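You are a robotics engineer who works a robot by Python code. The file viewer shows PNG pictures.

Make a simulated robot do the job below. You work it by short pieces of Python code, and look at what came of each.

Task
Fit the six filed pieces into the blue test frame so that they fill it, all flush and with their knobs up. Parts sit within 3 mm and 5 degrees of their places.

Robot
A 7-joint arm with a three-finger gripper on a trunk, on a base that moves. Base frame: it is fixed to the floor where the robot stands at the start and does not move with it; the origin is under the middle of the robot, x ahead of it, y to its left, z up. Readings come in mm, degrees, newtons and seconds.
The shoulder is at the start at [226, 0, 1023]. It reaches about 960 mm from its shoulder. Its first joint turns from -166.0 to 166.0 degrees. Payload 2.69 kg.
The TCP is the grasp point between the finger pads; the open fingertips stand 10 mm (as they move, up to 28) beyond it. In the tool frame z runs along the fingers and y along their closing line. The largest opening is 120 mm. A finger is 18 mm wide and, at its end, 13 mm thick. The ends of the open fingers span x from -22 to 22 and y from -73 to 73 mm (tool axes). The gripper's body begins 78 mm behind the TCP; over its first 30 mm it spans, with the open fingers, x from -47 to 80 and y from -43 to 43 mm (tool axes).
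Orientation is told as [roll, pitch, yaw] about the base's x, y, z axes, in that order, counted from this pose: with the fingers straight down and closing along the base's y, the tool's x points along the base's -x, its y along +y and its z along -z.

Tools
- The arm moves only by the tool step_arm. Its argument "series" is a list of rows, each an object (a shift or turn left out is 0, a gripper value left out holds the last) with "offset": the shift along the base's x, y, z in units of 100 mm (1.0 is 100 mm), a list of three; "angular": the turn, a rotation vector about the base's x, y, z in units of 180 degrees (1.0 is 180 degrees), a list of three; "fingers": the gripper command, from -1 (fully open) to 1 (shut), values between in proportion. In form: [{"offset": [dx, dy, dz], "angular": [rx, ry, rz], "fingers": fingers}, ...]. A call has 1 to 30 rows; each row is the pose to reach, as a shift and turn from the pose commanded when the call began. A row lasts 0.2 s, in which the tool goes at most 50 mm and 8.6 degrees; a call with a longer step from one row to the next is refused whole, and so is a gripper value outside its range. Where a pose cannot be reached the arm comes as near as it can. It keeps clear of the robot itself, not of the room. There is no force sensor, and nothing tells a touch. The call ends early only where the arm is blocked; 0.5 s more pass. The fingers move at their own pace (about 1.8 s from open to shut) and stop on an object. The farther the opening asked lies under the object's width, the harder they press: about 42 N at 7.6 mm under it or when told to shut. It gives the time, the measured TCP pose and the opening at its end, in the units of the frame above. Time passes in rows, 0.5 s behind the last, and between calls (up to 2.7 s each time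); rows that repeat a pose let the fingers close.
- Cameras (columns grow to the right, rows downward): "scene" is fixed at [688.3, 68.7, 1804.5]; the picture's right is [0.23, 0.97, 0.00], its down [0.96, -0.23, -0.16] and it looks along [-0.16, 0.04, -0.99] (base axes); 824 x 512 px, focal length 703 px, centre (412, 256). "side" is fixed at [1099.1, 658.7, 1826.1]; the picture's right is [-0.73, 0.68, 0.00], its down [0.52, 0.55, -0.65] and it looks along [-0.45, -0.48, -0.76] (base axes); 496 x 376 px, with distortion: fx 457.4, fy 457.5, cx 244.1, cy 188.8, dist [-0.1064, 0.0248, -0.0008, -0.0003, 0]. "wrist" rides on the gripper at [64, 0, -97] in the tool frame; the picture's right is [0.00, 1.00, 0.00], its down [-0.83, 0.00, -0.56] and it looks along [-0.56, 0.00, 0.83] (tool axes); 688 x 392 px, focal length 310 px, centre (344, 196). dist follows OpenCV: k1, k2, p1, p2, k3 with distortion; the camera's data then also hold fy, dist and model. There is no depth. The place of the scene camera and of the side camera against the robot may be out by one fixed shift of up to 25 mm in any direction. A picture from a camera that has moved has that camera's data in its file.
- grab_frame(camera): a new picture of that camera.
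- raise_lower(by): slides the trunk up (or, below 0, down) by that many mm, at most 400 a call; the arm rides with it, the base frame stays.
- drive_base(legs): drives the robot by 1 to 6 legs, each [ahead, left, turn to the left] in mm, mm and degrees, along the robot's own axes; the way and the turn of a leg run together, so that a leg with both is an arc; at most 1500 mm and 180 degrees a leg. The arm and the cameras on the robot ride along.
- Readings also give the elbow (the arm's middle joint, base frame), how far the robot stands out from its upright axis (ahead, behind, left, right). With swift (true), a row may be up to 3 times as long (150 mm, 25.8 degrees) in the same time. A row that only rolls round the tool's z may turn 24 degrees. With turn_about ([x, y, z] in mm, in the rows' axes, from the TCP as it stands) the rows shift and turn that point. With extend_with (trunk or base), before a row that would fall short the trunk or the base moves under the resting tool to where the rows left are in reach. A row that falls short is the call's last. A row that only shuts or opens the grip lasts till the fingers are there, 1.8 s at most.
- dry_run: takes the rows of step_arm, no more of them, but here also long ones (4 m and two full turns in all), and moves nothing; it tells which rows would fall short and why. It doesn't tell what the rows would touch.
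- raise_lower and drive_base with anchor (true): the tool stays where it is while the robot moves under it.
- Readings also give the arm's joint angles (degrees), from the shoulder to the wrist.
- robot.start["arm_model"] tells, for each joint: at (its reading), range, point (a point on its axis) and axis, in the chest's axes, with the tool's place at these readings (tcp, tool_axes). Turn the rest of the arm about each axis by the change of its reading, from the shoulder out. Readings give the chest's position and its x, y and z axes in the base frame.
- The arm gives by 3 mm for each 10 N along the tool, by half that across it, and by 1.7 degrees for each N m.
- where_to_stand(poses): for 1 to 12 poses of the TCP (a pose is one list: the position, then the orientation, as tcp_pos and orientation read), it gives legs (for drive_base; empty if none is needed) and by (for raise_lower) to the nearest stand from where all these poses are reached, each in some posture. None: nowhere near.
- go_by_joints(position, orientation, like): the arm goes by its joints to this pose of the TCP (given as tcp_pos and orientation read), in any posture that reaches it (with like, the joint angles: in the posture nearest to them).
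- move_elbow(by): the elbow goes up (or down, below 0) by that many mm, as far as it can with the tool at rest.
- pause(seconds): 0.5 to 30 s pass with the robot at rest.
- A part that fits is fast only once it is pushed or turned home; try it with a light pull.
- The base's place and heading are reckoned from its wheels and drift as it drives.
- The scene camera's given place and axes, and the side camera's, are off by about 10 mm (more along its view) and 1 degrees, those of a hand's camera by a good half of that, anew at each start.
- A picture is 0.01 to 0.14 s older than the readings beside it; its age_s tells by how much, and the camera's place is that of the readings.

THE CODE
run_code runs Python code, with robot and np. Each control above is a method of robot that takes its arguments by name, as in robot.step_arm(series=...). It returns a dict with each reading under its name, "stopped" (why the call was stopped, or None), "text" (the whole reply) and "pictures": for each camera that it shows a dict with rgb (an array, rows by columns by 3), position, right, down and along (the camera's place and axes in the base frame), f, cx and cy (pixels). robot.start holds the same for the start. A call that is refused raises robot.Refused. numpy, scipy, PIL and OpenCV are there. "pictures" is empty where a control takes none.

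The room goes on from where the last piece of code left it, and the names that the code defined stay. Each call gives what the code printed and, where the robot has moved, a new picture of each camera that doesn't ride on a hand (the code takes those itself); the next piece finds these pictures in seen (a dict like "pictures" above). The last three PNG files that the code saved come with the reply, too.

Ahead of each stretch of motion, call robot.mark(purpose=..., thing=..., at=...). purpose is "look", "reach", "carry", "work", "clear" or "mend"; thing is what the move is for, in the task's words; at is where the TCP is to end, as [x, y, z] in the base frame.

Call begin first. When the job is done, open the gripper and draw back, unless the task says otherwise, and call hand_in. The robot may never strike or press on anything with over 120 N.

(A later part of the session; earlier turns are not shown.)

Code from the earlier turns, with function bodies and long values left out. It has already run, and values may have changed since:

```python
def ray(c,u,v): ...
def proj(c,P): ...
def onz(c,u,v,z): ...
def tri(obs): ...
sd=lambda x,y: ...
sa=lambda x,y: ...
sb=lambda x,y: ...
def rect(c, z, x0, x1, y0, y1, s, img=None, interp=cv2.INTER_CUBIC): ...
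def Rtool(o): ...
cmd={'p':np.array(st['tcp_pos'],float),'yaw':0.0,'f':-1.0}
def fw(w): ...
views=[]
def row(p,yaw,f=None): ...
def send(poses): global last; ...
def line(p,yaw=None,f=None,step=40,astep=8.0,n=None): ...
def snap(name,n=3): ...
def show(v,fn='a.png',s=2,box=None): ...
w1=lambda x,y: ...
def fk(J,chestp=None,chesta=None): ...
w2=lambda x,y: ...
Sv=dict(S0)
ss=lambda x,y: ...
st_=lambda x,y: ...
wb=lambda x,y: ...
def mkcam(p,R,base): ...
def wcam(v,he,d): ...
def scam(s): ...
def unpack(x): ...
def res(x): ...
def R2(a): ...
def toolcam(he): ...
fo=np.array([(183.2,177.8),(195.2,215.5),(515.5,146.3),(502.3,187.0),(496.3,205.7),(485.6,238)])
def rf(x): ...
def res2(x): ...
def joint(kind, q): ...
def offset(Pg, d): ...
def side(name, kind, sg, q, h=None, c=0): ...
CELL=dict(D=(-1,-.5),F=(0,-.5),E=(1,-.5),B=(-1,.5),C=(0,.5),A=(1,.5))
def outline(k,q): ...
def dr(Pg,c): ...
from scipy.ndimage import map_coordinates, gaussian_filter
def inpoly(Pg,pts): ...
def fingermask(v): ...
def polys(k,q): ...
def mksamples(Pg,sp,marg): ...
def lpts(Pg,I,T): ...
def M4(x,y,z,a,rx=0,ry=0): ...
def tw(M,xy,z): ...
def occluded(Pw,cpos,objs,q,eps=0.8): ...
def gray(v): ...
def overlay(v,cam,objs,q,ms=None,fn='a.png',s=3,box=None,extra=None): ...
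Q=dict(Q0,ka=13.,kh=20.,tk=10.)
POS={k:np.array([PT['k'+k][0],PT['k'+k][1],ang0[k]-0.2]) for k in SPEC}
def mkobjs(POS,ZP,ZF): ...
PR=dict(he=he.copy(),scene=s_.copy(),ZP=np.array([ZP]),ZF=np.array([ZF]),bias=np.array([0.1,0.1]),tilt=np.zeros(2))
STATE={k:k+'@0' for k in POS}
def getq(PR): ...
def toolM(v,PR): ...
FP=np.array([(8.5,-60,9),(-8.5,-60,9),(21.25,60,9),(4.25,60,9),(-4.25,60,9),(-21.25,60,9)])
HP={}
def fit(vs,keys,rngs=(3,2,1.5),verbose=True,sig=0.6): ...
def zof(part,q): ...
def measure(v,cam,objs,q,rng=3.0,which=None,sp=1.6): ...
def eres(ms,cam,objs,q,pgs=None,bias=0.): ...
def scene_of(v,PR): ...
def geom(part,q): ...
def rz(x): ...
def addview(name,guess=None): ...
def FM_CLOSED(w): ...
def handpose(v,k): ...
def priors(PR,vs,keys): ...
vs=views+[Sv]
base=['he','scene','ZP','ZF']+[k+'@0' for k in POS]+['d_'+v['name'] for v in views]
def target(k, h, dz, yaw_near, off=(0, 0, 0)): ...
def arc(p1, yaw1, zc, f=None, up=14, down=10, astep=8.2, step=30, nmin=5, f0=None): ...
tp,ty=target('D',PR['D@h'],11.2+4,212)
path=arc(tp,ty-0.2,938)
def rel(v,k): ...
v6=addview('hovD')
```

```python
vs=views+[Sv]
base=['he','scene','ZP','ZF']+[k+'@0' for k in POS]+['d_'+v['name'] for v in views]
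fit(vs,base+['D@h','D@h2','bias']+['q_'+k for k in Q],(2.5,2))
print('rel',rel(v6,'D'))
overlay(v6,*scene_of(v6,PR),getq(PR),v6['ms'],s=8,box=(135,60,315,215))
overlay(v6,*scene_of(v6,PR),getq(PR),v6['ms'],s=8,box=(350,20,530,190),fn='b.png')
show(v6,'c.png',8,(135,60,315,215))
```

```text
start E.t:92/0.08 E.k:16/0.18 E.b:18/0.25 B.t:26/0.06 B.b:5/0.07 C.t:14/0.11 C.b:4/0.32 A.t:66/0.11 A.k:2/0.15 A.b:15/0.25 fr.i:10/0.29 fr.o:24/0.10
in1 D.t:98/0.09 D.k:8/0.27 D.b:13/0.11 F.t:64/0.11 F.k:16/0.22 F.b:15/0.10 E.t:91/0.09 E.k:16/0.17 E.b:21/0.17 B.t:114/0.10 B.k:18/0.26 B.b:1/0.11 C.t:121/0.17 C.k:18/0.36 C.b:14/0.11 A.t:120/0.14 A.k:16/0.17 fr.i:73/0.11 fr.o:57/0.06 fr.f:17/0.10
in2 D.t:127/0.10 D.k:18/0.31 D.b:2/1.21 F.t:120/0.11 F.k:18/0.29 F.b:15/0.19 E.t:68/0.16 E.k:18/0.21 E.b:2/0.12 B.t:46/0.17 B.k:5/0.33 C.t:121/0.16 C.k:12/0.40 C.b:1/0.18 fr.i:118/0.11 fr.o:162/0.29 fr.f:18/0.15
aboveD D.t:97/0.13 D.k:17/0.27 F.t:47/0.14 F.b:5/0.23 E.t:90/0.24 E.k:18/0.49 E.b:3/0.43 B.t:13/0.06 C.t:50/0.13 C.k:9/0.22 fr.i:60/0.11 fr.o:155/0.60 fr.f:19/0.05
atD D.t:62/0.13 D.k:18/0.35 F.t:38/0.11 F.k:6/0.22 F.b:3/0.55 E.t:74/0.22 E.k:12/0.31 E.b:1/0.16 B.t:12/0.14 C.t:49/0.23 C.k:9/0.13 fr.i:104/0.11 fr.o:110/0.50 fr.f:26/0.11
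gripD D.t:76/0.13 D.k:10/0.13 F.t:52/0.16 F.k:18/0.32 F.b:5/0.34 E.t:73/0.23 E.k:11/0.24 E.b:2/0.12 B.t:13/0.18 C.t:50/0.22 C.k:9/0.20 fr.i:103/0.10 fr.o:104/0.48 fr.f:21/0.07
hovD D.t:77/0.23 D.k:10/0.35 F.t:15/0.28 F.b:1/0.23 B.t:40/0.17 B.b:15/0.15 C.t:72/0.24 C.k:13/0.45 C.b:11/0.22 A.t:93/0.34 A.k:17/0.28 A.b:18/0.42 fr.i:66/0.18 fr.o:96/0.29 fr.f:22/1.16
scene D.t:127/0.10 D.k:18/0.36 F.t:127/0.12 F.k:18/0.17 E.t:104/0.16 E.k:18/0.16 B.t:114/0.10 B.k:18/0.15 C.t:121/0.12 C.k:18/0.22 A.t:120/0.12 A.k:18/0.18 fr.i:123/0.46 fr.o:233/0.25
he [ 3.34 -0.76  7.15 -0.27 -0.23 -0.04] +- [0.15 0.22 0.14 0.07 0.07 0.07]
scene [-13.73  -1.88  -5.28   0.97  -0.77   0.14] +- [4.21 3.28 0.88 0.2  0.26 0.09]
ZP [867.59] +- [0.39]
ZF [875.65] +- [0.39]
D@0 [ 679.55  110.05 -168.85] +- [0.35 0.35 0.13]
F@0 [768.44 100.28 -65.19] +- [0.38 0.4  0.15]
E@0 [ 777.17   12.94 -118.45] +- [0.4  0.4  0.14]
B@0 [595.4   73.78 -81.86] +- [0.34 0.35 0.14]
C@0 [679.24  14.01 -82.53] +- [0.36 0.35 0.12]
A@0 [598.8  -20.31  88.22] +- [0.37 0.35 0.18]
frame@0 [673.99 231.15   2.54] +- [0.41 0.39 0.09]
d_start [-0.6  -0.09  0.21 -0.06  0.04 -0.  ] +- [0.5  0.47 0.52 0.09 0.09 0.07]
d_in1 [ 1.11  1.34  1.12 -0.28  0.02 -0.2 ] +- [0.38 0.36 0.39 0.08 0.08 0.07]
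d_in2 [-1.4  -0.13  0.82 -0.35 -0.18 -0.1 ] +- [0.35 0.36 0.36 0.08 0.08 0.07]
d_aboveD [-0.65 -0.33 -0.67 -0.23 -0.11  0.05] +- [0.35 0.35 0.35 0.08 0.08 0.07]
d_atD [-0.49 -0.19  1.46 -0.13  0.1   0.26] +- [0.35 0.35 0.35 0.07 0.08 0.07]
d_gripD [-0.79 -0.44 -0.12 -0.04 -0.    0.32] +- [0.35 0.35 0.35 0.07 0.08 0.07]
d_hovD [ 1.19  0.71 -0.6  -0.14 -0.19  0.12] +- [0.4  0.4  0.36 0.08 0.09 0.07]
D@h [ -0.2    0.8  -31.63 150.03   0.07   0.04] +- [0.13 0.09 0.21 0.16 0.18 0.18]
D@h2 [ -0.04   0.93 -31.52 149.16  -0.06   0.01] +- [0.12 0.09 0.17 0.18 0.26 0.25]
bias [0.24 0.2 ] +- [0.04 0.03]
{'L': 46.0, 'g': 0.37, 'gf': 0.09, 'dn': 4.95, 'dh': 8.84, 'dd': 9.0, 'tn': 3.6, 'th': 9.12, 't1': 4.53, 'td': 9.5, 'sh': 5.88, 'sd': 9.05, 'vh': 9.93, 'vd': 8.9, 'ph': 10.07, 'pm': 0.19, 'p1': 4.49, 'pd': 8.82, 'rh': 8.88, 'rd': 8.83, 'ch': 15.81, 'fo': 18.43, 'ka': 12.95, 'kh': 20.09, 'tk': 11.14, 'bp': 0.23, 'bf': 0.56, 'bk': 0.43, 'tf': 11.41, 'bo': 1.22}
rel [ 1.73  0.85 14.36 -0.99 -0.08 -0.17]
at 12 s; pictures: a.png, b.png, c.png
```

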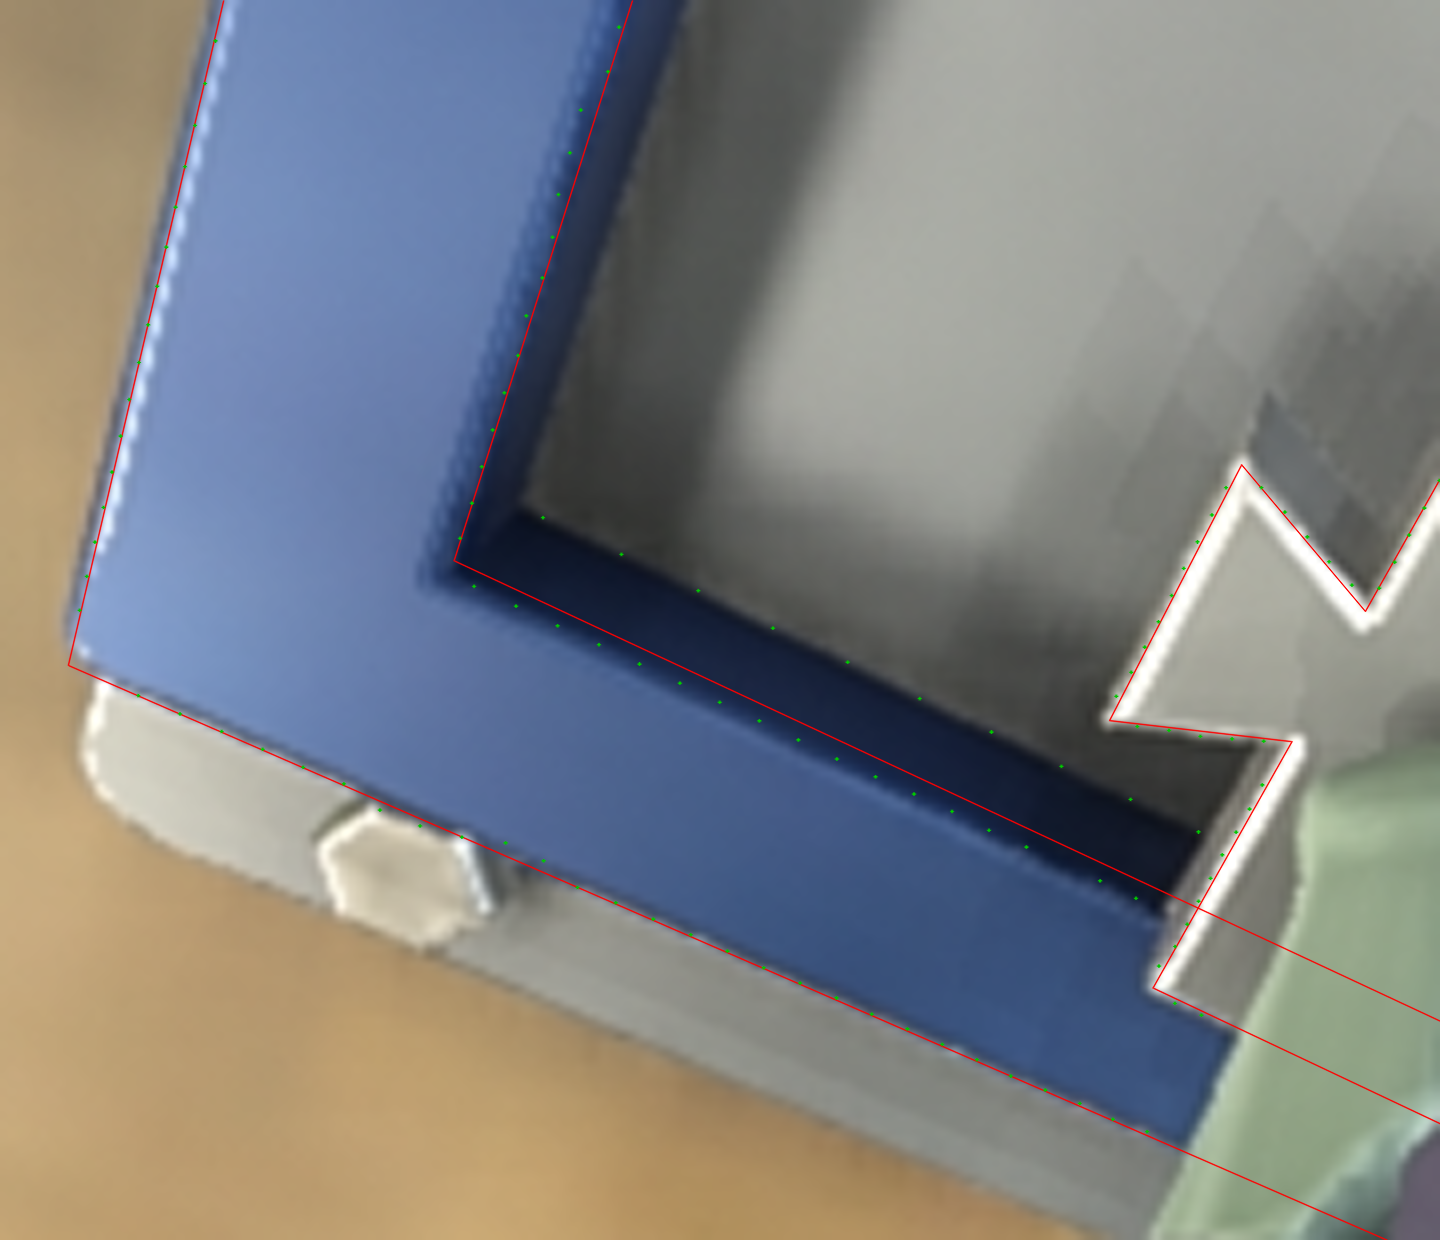

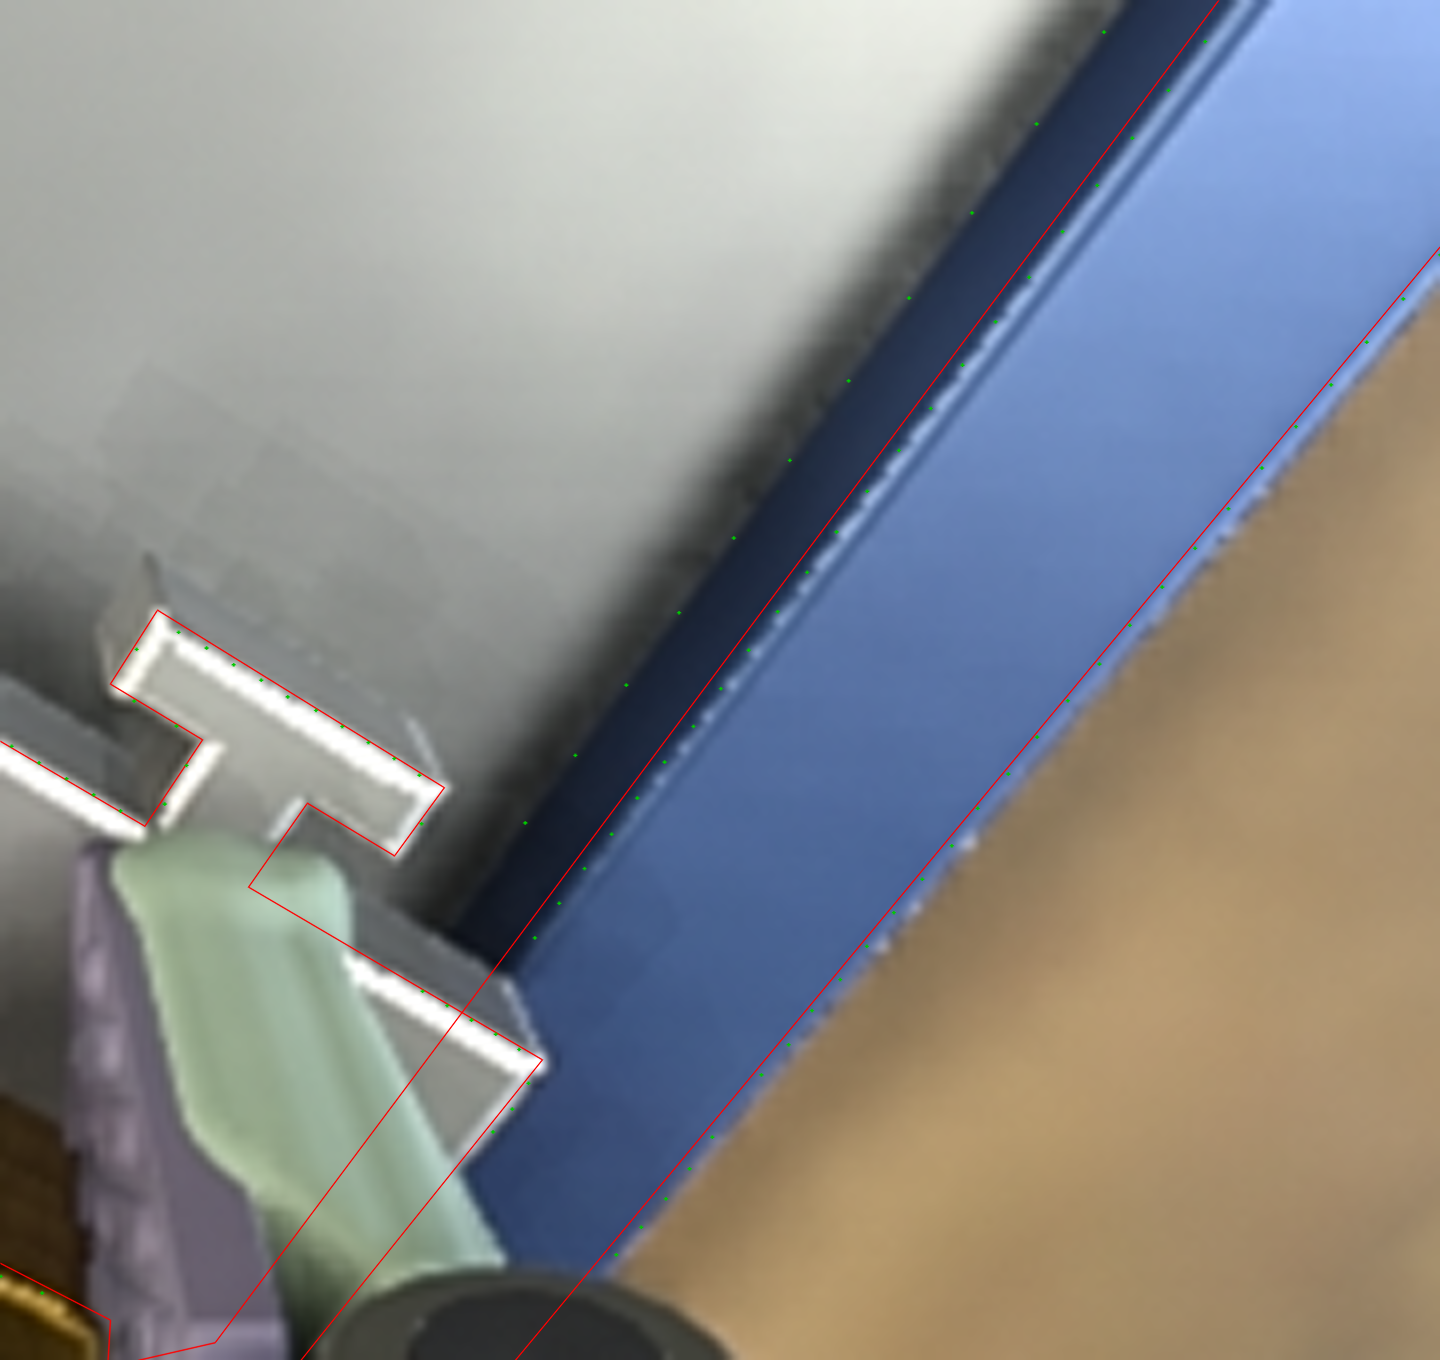

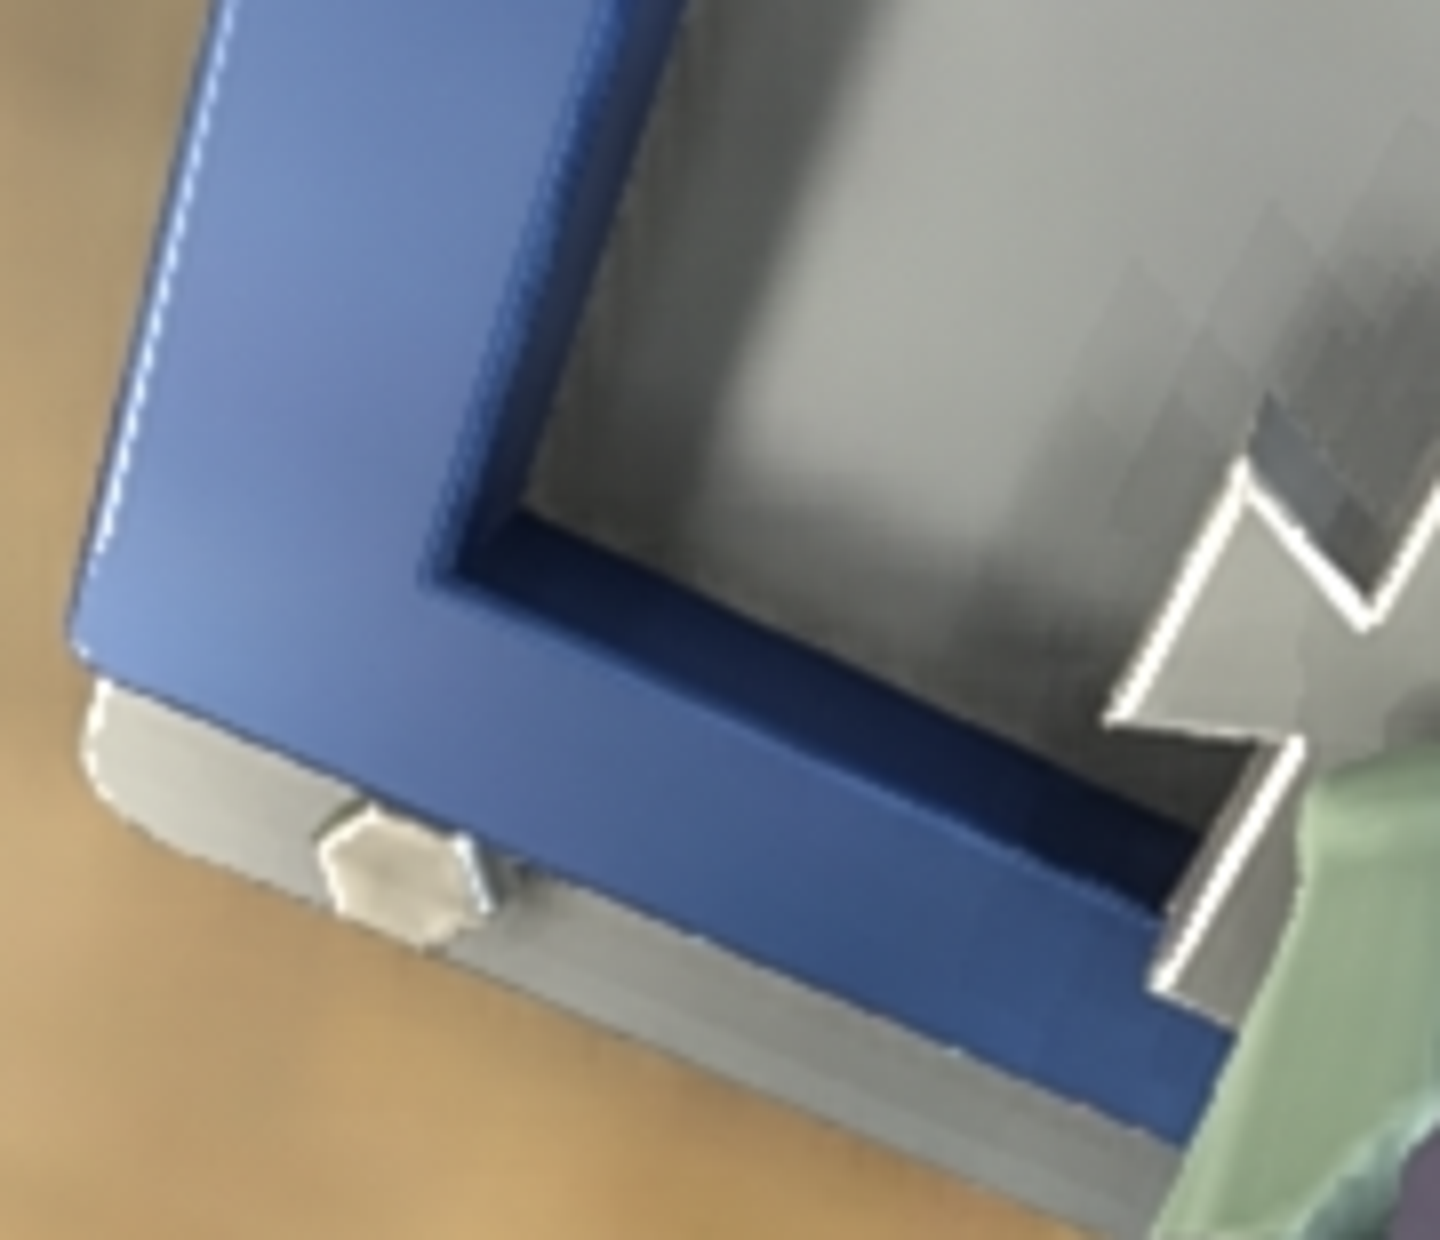

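```python
import inspect
def gray(v):
    if 'gr' not in v:
        v['g']=gaussian_filter(v['rgb']@np.array([.3,.55,.15]),0.5); v['gr']=gaussian_filter(v['rgb'][...,0].astype(float),0.5); v['mask']=fingermask(v)
    return v['g']
def measure(v,cam,objs,q,rng=3.0,which=None,sp=1.6):
    G0=gray(v); out=[]; H,W=G0.shape
    for k,M in objs.items():
        if which and k not in which: continue
        if k in v.get('skip',()): continue
        pg=polys(k,q)
        for part in (['inner','outer','floor'] if k=='frame' else ['top','knob','bot']):
            if part in('bot','floor') and v['name']=='scene': continue
            if part=='bot' and '@0' not in v['state'][k]: continue
            if (k,part) in v.get('skip',()): continue
            G=v['gr'] if part=='floor' else G0
            key,z0,b,sg=geom(part,q)
            Pg=pg[key]; I,T=mksamples(Pg,sp*dict(bot=2,outer=3,inner=1.5).get(part,1),4.0 if part=='outer' else 1.5)
            xy,u=lpts(Pg,I,T); z=z0-b; n2=np.stack([u[:,1],-u[:,0]],1)*sg
            vv=(cam['position']-tw(M,xy,z))@M[:3,:3]; facing=(vv[:,:2]*n2).sum(1)/vv[:,2]
            th=np.arctan(np.clip(-facing,0,None)); xy=xy-n2*(b*(1-np.cos(th)))[:,None]; z=z+b*np.sin(th)
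            Pw=tw(M,xy,z); dep=(Pw-cam['position'])@cam['along']
            uv=proj(cam,Pw); tt=proj(cam,tw(M,xy+u*.1,z))-uv; nn=proj(cam,tw(M,xy+n2*.1,z))-uv
            tt/=np.linalg.norm(tt,axis=1,keepdims=True); n=np.stack([tt[:,1],-tt[:,0]],1); n*=np.sign((n*nn).sum(1))[:,None]
            ok=(dep>20)&(uv[:,0]>4)&(uv[:,0]<W-4)&(uv[:,1]>4)&(uv[:,1]<H-4)
            ok[ok]&=v['mask'][uv[ok,1].astype(int),uv[ok,0].astype(int)]==0
            if not ok.any(): continue
            if part=='bot': ok&=facing>0.35
            if part=='floor': ok&=facing>0.15
            ok&=~occluded(Pw,cam['position'],objs,q,eps=1.6)
            s=np.arange(-rng-1,rng+1.01,0.2); pr=0
            for dt in (-1,0,1):
                pp=uv[:,None,:]+n[:,None,:]*s[None,:,None]+tt[:,None,:]*dt
                pr=pr+map_coordinates(G,[pp[...,1]-.5,pp[...,0]-.5],order=1,mode='nearest')/3
            g=-(pr[:,5:]-pr[:,:-5]); sm=(s[5:]+s[:-5])/2
            if part=='knob': g=np.where(facing[:,None]>0.05,g,np.abs(g))
            elif part in('bot','floor'): g=-g
            elif part=='outer':
                g=np.where(facing[:,None]>0.1,g,-g)
            elif part=='inner':
                near=np.zeros(len(g),bool)
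                for k2,M2 in objs.items():
                    if k2!='frame' and '@f' in v['state'][k2]:
                        near|=inpoly(offset(outline(k2,q),0.3),((tw(M,xy+n2*3,0)-M2[:3,3])@M2[:3,:3])[:,:2])
                g=np.where(((facing>0.1)|near)[:,None],g,-g); ok&=(np.abs(facing-0.05)>0.07)&~near
            sc_=g*np.exp(-sm**2/(2*(rng*.8)**2)); j=np.argmax(sc_,1); gm=g[np.arange(len(j)),j]
            w=np.clip(g-0.6*gm[:,None],0,None)*(np.abs(sm[None,:]-sm[j][:,None])<1.1)
            d=(w*sm).sum(1)/(w.sum(1)+1e-9)
            ok&=(gm>(12 if part=='outer' else 6))&(j>0)&(j<len(sm)-1)
            if ok.any(): out.append(dict(k=k,part=part,I=I[ok],T=T[ok],uv=(uv+n*d[:,None])[ok],n=n[ok],g=gm[ok],facing=facing[ok]))
    return out
def eres(ms,cam,objs,q,pgs=None,bias=0.):
    o=[]
    for m in ms:
        pg=pgs[m['k']] if pgs else polys(m['k'],q); key,z0,b,sg=geom(m['part'],q); M=objs[m['k']]
        xy,u=lpts(pg[key],m['I'],m['T']); bb=bias if m['part']=='top' else 0; n2=np.stack([u[:,1],-u[:,0]],1)*sg
        th=np.arctan(np.clip(-m['facing'],0,None))
        if m['k']=='frame':
            th=np.where(m['facing']>0.1,np.radians(35),th)
        r=((m['uv']-proj(cam,tw(M,xy-n2*(b*(1-np.cos(th)))[:,None],z0-b+b*np.sin(th))))*m['n']).sum(1)-bb
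        if m['k']=='frame' and b: r=np.where(m['facing']>0.1,r*0.3,r*(0.6 if m['part']=='outer' else 1))
        if m['part']=='knob': r=r*0.5
        o.append(r)
    return o
Q.update(bf=1.0,bo=1.0,gf=0.4,g=0.4,bp=0.5,tk=11.,tf=11.2,fo=18.4,bk=0.6)
for k in ('bf','bo','gf','g','bp','bk'): PR['q_'+k]=np.array([Q[k]])
allk=base+['D@h','D@h2','bias']+['q_'+k for k in Q]
fit(vs,allk,(3,2.5,2))
print('rel',rel(v6,'D'))
overlay(v6,*scene_of(v6,PR),getq(PR),v6['ms'],s=4,box=(135,0,580,250))
```

```text
start E.t:91/0.09 E.k:16/0.16 E.b:21/0.31 B.t:26/0.09 B.b:5/0.14 C.t:13/0.16 C.b:4/0.27 A.t:67/0.20 A.k:2/0.25 A.b:16/0.21 fr.i:10/0.06 fr.o:12/0.58
in1 D.t:98/0.11 D.k:8/0.12 D.b:14/0.11 F.t:67/0.12 F.k:17/0.08 F.b:15/0.12 E.t:92/0.12 E.k:17/0.09 E.b:24/0.19 B.t:115/0.12 B.k:18/0.19 B.b:1/0.23 C.t:121/0.20 C.k:18/0.19 C.b:14/0.10 A.t:121/0.19 A.k:16/0.26 fr.i:73/0.12 fr.o:29/0.66 fr.f:49/0.07
in2 D.t:126/0.11 D.k:18/0.12 D.b:2/1.22 F.t:120/0.13 F.k:18/0.13 F.b:15/0.15 E.t:68/0.28 E.k:18/0.17 E.b:3/0.14 B.t:46/0.12 B.k:4/0.39 C.t:121/0.21 C.k:13/0.14 C.b:1/0.05 fr.i:122/0.13 fr.o:86/0.30 fr.f:50/0.06
aboveD D.t:97/0.14 D.k:17/0.22 F.t:47/0.14 F.b:5/0.30 E.t:92/0.41 E.k:18/0.41 E.b:3/0.20 B.t:13/0.06 C.t:50/0.16 C.k:9/0.13 fr.i:64/0.20 fr.o:70/0.06 fr.f:52/0.10
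atD D.t:61/0.18 D.k:18/0.37 F.t:39/0.10 F.k:6/0.13 F.b:4/0.52 E.t:75/0.23 E.k:12/0.39 E.b:1/0.29 B.t:12/0.17 C.t:49/0.27 C.k:9/0.29 fr.i:109/0.23 fr.o:66/0.18 fr.f:62/0.07
gripD D.t:76/0.22 D.k:10/0.22 F.t:54/0.12 F.k:18/0.17 F.b:6/0.34 E.t:75/0.28 E.k:11/0.26 E.b:2/0.15 B.t:13/0.12 C.t:50/0.27 C.k:9/0.26 fr.i:103/0.24 fr.o:64/0.18 fr.f:56/0.04
hovD D.t:75/0.26 D.k:10/0.30 F.t:15/1.08 F.b:1/0.60 B.t:40/0.20 B.b:16/0.10 C.t:72/0.32 C.k:13/0.31 C.b:13/0.23 A.t:94/0.46 A.k:18/0.25 A.b:18/0.39 fr.i:68/0.08 fr.o:39/0.60 fr.f:104/0.08
scene D.t:126/0.09 D.k:18/0.26 F.t:127/0.16 F.k:18/0.11 E.t:104/0.18 E.k:18/0.19 B.t:115/0.11 B.k:18/0.16 C.t:121/0.10 C.k:18/0.23 A.t:121/0.13 A.k:18/0.15 fr.i:123/0.27 fr.o:103/0.12
he [ 3.41 -0.88  7.19 -0.31 -0.27 -0.06] +- [0.16 0.23 0.14 0.07 0.07 0.07]
scene [-7.47  8.02 -7.32  0.37 -0.36  0.18] +- [5.58 4.84 0.96 0.3  0.34 0.09]
ZP [867.74] +- [0.41]
ZF [876.31] +- [0.43]
D@0 [ 679.16  109.96 -168.86] +- [0.35 0.36 0.13]
F@0 [767.87 100.34 -64.96] +- [0.39 0.4  0.15]
E@0 [ 776.53   13.25 -118.38] +- [0.41 0.4  0.14]
B@0 [595.22  73.71 -81.74] +- [0.34 0.35 0.15]
C@0 [678.87  14.19 -82.48] +- [0.37 0.35 0.12]
A@0 [598.63 -20.18  88.28] +- [0.37 0.36 0.18]
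frame@0 [673.62 230.76   2.44] +- [0.41 0.4  0.1 ]
d_start [-0.33  0.29 -0.14 -0.1   0.06  0.03] +- [0.51 0.49 0.54 0.09 0.09 0.08]
d_in1 [ 1.07  1.14  0.63 -0.2   0.03 -0.15] +- [0.38 0.37 0.4  0.08 0.09 0.07]
d_in2 [-1.62 -0.57  0.57 -0.18 -0.15 -0.02] +- [0.36 0.37 0.36 0.08 0.09 0.07]
d_aboveD [-0.99 -0.48 -0.68 -0.12 -0.1   0.12] +- [0.36 0.36 0.36 0.08 0.09 0.07]
d_atD [-0.85 -0.21  1.63 -0.06  0.1   0.31] +- [0.35 0.35 0.36 0.08 0.08 0.07]
d_gripD [-1.11 -0.44  0.04  0.01  0.05  0.37] +- [0.35 0.35 0.36 0.07 0.08 0.07]
d_hovD [ 1.49  0.54 -0.25 -0.02 -0.12 -0.04] +- [0.41 0.41 0.37 0.09 0.1  0.07]
D@h [ -0.17   0.73 -31.65 149.85   0.06   0.01] +- [0.14 0.1  0.23 0.18 0.19 0.19]
D@h2 [ -0.03   0.81 -31.52 148.93  -0.     0.  ] +- [0.13 0.09 0.18 0.18 0.27 0.27]
bias [0.21 0.23] +- [0.04 0.03]
{'L': 46.0, 'g': 0.45, 'gf': 0.28, 'dn': 4.98, 'dh': 8.9, 'dd': 8.97, 'tn': 3.63, 'th': 9.08, 't1': 4.47, 'td': 9.52, 'sh': 5.81, 'sd': 9.16, 'vh': 9.91, 'vd': 9.0, 'ph': 10.09, 'pm': 0.24, 'p1': 4.5, 'pd': 8.8, 'rh': 8.9, 'rd': 8.84, 'ch': 15.77, 'fo': 17.35, 'ka': 12.43, 'kh': 20.04, 'tk': 11.09, 'bp': 0.07, 'bf': 0.61, 'bk': -0.02, 'tf': 11.46, 'bo': 1.08}
rel [ 2.36  1.13 14.05 -1.28 -0.02 -0.12]
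at 12 s; pictures: a.png
```

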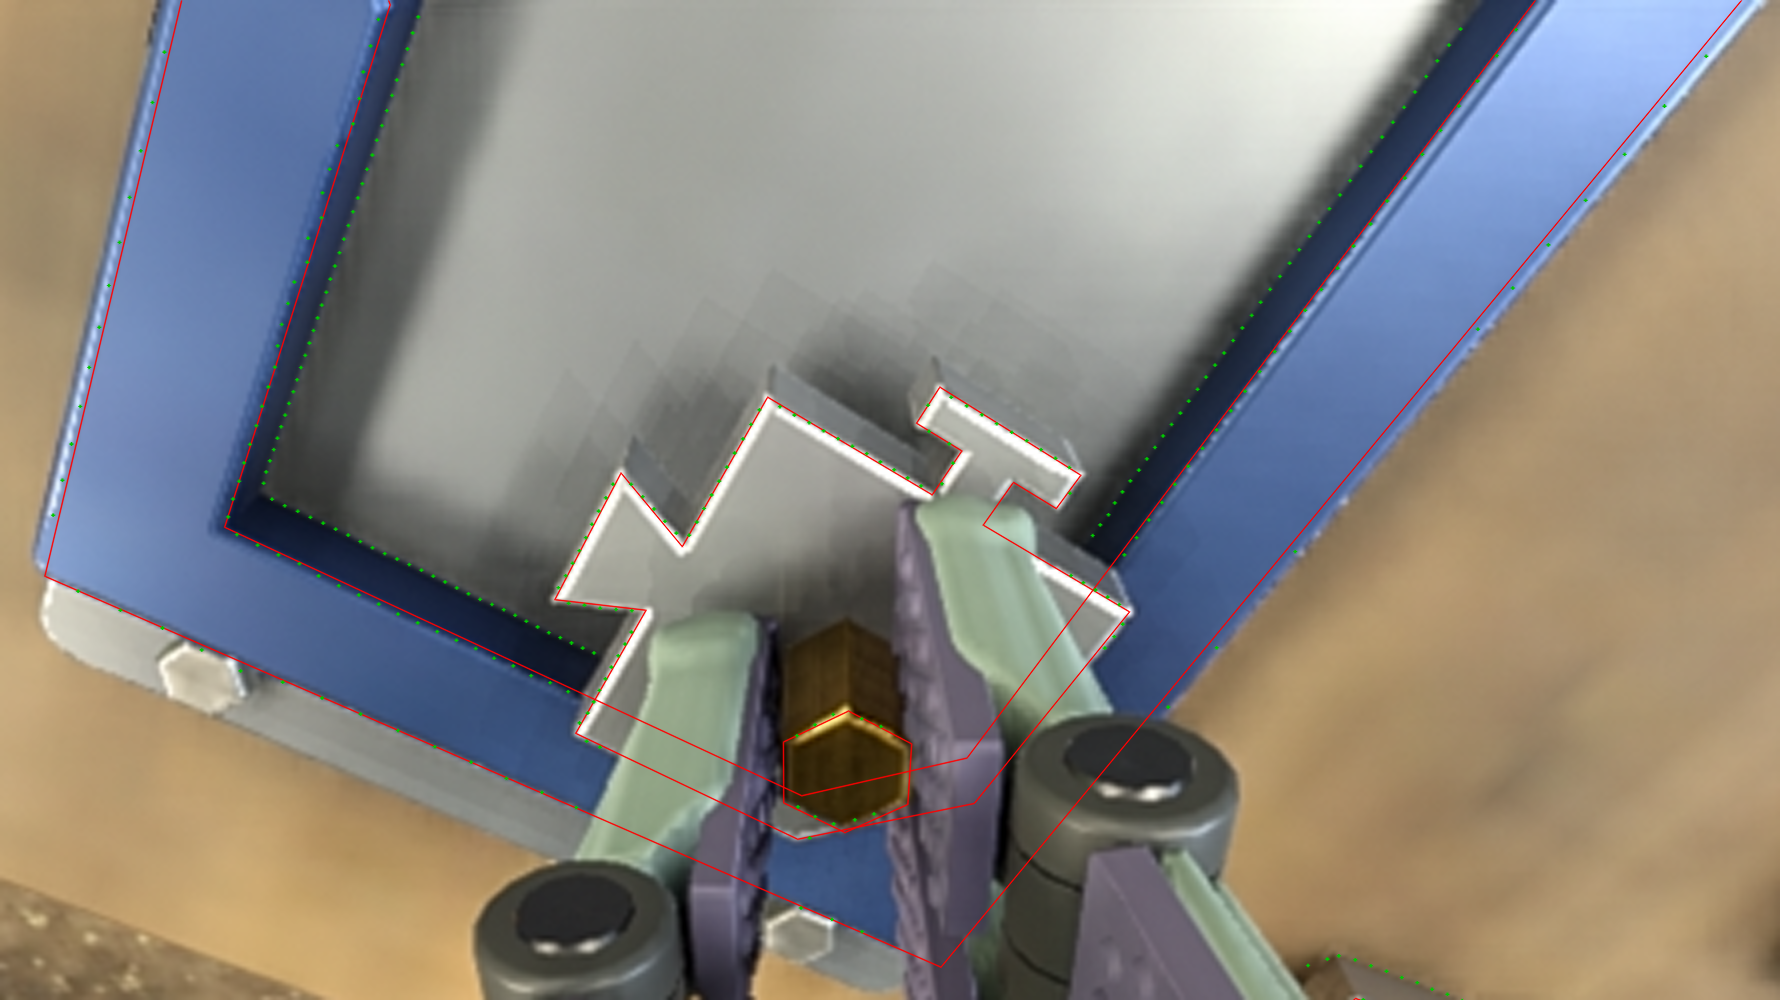

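```python
def eres(ms,cam,objs,q,pgs=None,bias=0.):
    o=[]
    for m in ms:
        pg=pgs[m['k']] if pgs else polys(m['k'],q); key,z0,b,sg=geom(m['part'],q); M=objs[m['k']]
        xy,u=lpts(pg[key],m['I'],m['T']); bb=bias if m['part']=='top' else 0; n2=np.stack([u[:,1],-u[:,0]],1)*sg
        th=np.arctan(np.clip(-m['facing'],0,None))
        def rr(th): return ((m['uv']-proj(cam,tw(M,xy-n2*(b*(1-np.cos(th)))[:,None],z0-b+b*np.sin(th))))*m['n']).sum(1)-bb
        if m['k']=='frame':
            r=rr(np.where(m['facing']>0.1,np.radians(35),th))
            if b: r=np.where(m['facing']>0.1,r*0.3,r*0.7)
        else:
            r=rr(np.where(m['facing']>0,np.radians(20),np.maximum(th,np.radians(20))))
            if b:
                r2=rr(np.full(len(r),np.radians(70))); two=(m['facing']>0.1)|(m['part']=='knob')
                r=np.where(two&(np.abs(r2)<np.abs(r)),r2,r)
        if m['part']=='knob': r=r*0.5
        if m['part']=='bot': r=r*0.6
        o.append(r)
    return o
for v in vs: v['skip']=[('frame','outer')]
_addview=addview
def addview(name,guess=None):
    v=_addview(name,guess); v['skip']=[('frame','outer')]; return v
Q.update(bf=1.0,gf=0.4,g=0.4,bp=0.6,bk=0.8,ka=13.); PR['q_fo']=np.array([18.4])
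for k in ('bf','gf','g','bp','bk','ka'): PR['q_'+k]=np.array([Q[k]])
allk=base+['D@h','D@h2','bias']+['q_'+k for k in Q if k not in('fo','bo')]
fit(vs,allk,(2.5,2))
print('rel',rel(v6,'D'))
v6b=dict(v6); v6b['skip']=[('frame','outer'),'A','B','C','E','F']; keep=dict(PR)
fit([v6b],['d_hovD','D@h2'],(2,)); print('rel frame only',rel(v6b,'D')); PR.update(keep)
```

```text
start E.t:90/0.07 E.k:16/0.10 E.b:23/0.20 B.t:26/0.09 B.b:5/0.06 C.t:14/0.10 C.b:4/0.20 A.t:66/0.12 A.k:3/0.10 A.b:16/0.12 fr.i:10/0.06
in1 D.t:98/0.08 D.k:8/0.12 D.b:14/0.09 F.t:64/0.08 F.k:16/0.09 F.b:15/0.14 E.t:91/0.11 E.k:17/0.08 E.b:24/0.15 B.t:114/0.10 B.k:18/0.12 B.b:1/0.11 C.t:121/0.17 C.k:18/0.20 C.b:14/0.09 A.t:120/0.15 A.k:16/0.11 fr.i:73/0.08 fr.f:48/0.06
in2 D.t:127/0.10 D.k:18/0.15 D.b:2/0.75 F.t:119/0.11 F.k:18/0.11 F.b:15/0.10 E.t:68/0.14 E.k:18/0.11 E.b:3/0.08 B.t:46/0.12 B.k:5/0.05 C.t:121/0.15 C.k:13/0.16 C.b:1/0.04 fr.i:121/0.08 fr.f:49/0.05
aboveD D.t:97/0.16 D.k:17/0.14 F.t:45/0.09 F.b:8/0.19 E.t:91/0.20 E.k:18/0.17 E.b:3/0.17 B.t:13/0.05 C.t:50/0.14 C.k:9/0.16 fr.i:63/0.15 fr.f:52/0.07
atD D.t:61/0.14 D.k:17/0.12 F.t:40/0.13 F.k:6/0.07 F.b:4/0.26 E.t:73/0.22 E.k:10/0.21 E.b:1/0.12 B.t:12/0.08 C.t:49/0.25 C.k:7/0.07 fr.i:107/0.16 fr.f:62/0.06
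gripD D.t:76/0.13 D.k:9/0.07 F.t:51/0.11 F.k:18/0.17 F.b:7/0.18 E.t:73/0.21 E.k:11/0.15 E.b:2/0.09 B.t:13/0.06 C.t:50/0.26 C.k:7/0.20 fr.i:103/0.15 fr.f:56/0.05
hovD D.t:76/0.13 D.k:10/0.18 F.t:15/0.67 F.b:1/0.31 B.t:40/0.17 B.b:16/0.08 C.t:73/0.17 C.k:13/0.17 C.b:12/0.09 A.t:94/0.31 A.k:17/0.15 A.b:18/0.23 fr.i:68/0.08 fr.f:104/0.07
scene D.t:127/0.10 D.k:18/0.15 F.t:126/0.15 F.k:18/0.10 E.t:104/0.18 E.k:18/0.11 B.t:114/0.11 B.k:18/0.08 C.t:121/0.10 C.k:18/0.11 A.t:120/0.11 A.k:18/0.08 fr.i:123/0.29
he [ 3.37 -0.91  7.2  -0.33 -0.25 -0.07] +- [0.16 0.23 0.14 0.07 0.07 0.07]
scene [-4.6   9.26 -7.56  0.3  -0.18  0.16] +- [5.59 5.65 0.98 0.35 0.34 0.09]
ZP [867.79] +- [0.4]
ZF [876.47] +- [0.45]
D@0 [ 679.16  110.11 -168.82] +- [0.35 0.36 0.13]
F@0 [767.65 100.32 -65.  ] +- [0.39 0.4  0.16]
E@0 [ 776.44   13.32 -118.48] +- [0.41 0.4  0.14]
B@0 [595.17  73.82 -81.76] +- [0.34 0.35 0.15]
C@0 [678.82  14.25 -82.46] +- [0.37 0.35 0.12]
A@0 [598.57 -20.1   88.25] +- [0.37 0.36 0.18]
frame@0 [673.44 230.71   2.41] +- [0.41 0.4  0.1 ]
d_start [-0.34  0.19 -0.16 -0.09  0.06  0.03] +- [0.51 0.49 0.54 0.09 0.09 0.08]
d_in1 [ 1.1   1.21  0.75 -0.22  0.06 -0.15] +- [0.38 0.37 0.41 0.08 0.09 0.07]
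d_in2 [-1.49 -0.43  0.68 -0.22 -0.08 -0.01] +- [0.36 0.37 0.36 0.08 0.09 0.07]
d_aboveD [-0.93 -0.41 -0.64 -0.11 -0.08  0.08] +- [0.36 0.36 0.36 0.08 0.09 0.07]
d_atD [-0.8  -0.14  1.59 -0.01  0.1   0.28] +- [0.35 0.35 0.36 0.08 0.09 0.07]
d_gripD [-1.08 -0.36  0.04  0.05  0.05  0.33] +- [0.35 0.35 0.36 0.08 0.08 0.07]
d_hovD [ 1.38  0.44 -0.31  0.01 -0.1  -0.01] +- [0.41 0.41 0.38 0.09 0.09 0.07]
D@h [ -0.25   0.79 -31.56 150.07   0.08   0.01] +- [0.13 0.09 0.22 0.16 0.19 0.19]
D@h2 [  0.02   0.83 -31.49 148.83  -0.04  -0.  ] +- [0.12 0.09 0.18 0.17 0.27 0.27]
bias [0.23 0.2 ] +- [0.04 0.03]
{'L': 46.0, 'g': 0.38, 'gf': 0.13, 'dn': 4.99, 'dh': 8.84, 'dd': 8.97, 'tn': 3.61, 'th': 9.12, 't1': 4.48, 'td': 9.49, 'sh': 5.84, 'sd': 9.13, 'vh': 9.91, 'vd': 8.96, 'ph': 10.0, 'pm': 0.38, 'p1': 4.49, 'pd': 8.81, 'rh': 8.89, 'rd': 8.83, 'ch': 15.86, 'fo': 18.4, 'ka': 13.09, 'kh': 19.96, 'tk': 11.06, 'bp': 0.4, 'bf': 0.82, 'bk': 0.81, 'tf': 11.34, 'bo': 1.08}
rel [ 2.39  1.03 13.86 -1.31  0.04 -0.08]
hovD D.t:76/0.14 D.k:10/0.18 fr.i:68/0.09 fr.f:104/0.07
d_hovD [ 1.26  0.24 -0.44  0.19 -0.2  -0.02] +- [0.24 0.17 0.17 0.14 0.13 0.08]
D@h2 [  0.02   0.83 -31.49 148.84  -0.04  -0.  ] +- [0.08 0.05 0.17 0.15 0.27 0.27]
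rel frame only [ 2.33  0.94 13.74 -1.33  0.22 -0.19]
at 12 s; pictures: none, as the robot has not moved
```

```python
def corr(v,k,goal):
    # command that brings piece k from its measured place to goal=(x,y,z,ang) in its cell
    e=np.array(goal,float)-rel(v,k)[:4]; h=PR[v['state'][k]]
    yaw=cmd['yaw']+e[3]; hh=h[:2]+np.array([-1.2,0.4])
    dxy=R2(PR['frame@0'][2])@e[:2]-(R2(yaw)@hh-R2(cmd['yaw'])@hh)
    return cmd['p']+np.r_[dxy,e[2]],yaw
tp,ty=corr(v6,'D',(0.25,0.25,1.0,0)); print(tp,ty)
z0=cmd['p'][2]
path=[(np.r_[tp[:2],z],ty,None) for z in (z0-0.3,z0-1.5,z0-5,z0-9.5,tp[2])]
robot.mark(purpose='carry',thing='filed piece with the cut corner',at=[float(x) for x in tp])
r=send(path)
```

```text
[626.82 206.28 909.27] 213.58746140063303
cmd [626.82 206.28 909.27] 213.59 | meas [625.0, 206.7, 908.9] [-0.1, 0.3, -146.4] w 13.2 stopped None t 13.9 J [-85.4, 107.4, 83.3, 111.2, 71.6, 89.7, -60.4]
at 14 s; pictures: scene, side
```

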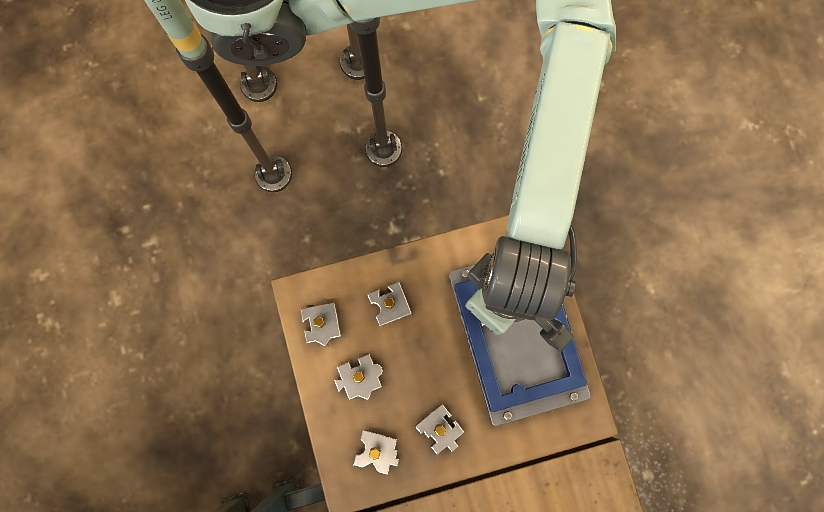

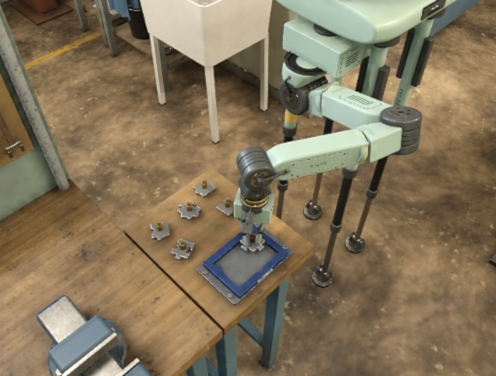

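```python
def heldview(name,k,prev,rngs=(4,2.5,1.7),extra=[]):
    v=addview(name,PR['d_'+prev['name']]); old=prev['state'][k]; new=k+'@h_'+name
    PR[new]=PR[old].copy(); HP[new]=(PR[old].copy(),np.array([1,1,0.2,2,0.3,0.3])); STATE[k]=new; v['state']=dict(STATE)
    fit([v],['d_'+name,new]+extra,rngs); print('rel',rel(v,k)); return v
v7=heldview('lowD','D',v6)
overlay(v7,*scene_of(v7,PR),getq(PR),v7['ms'],s=4,box=(135,0,580,250))
show(v7,'b.png',7,(250,70,460,230))
```

```text
lowD D.t:76/0.11 D.k:10/0.21 B.t:39/0.21 B.b:15/0.12 C.t:62/0.27 C.k:4/0.12 C.b:9/0.09 A.t:91/0.27 A.k:18/0.26 A.b:19/0.16 fr.i:67/0.08 fr.f:101/0.06
d_lowD [ 0.57  0.26  0.32  0.46 -0.06  0.03] +- [0.11 0.04 0.08 0.03 0.07 0.02]
D@h_lowD [  0.02   0.83 -31.45 148.76  -0.06  -0.11] +- [0.08 0.05 0.17 0.15 0.27 0.27]
rel [-0.57  0.33  1.68 -0.04  0.45  0.04]
at 14 s; pictures: a.png, b.png
```

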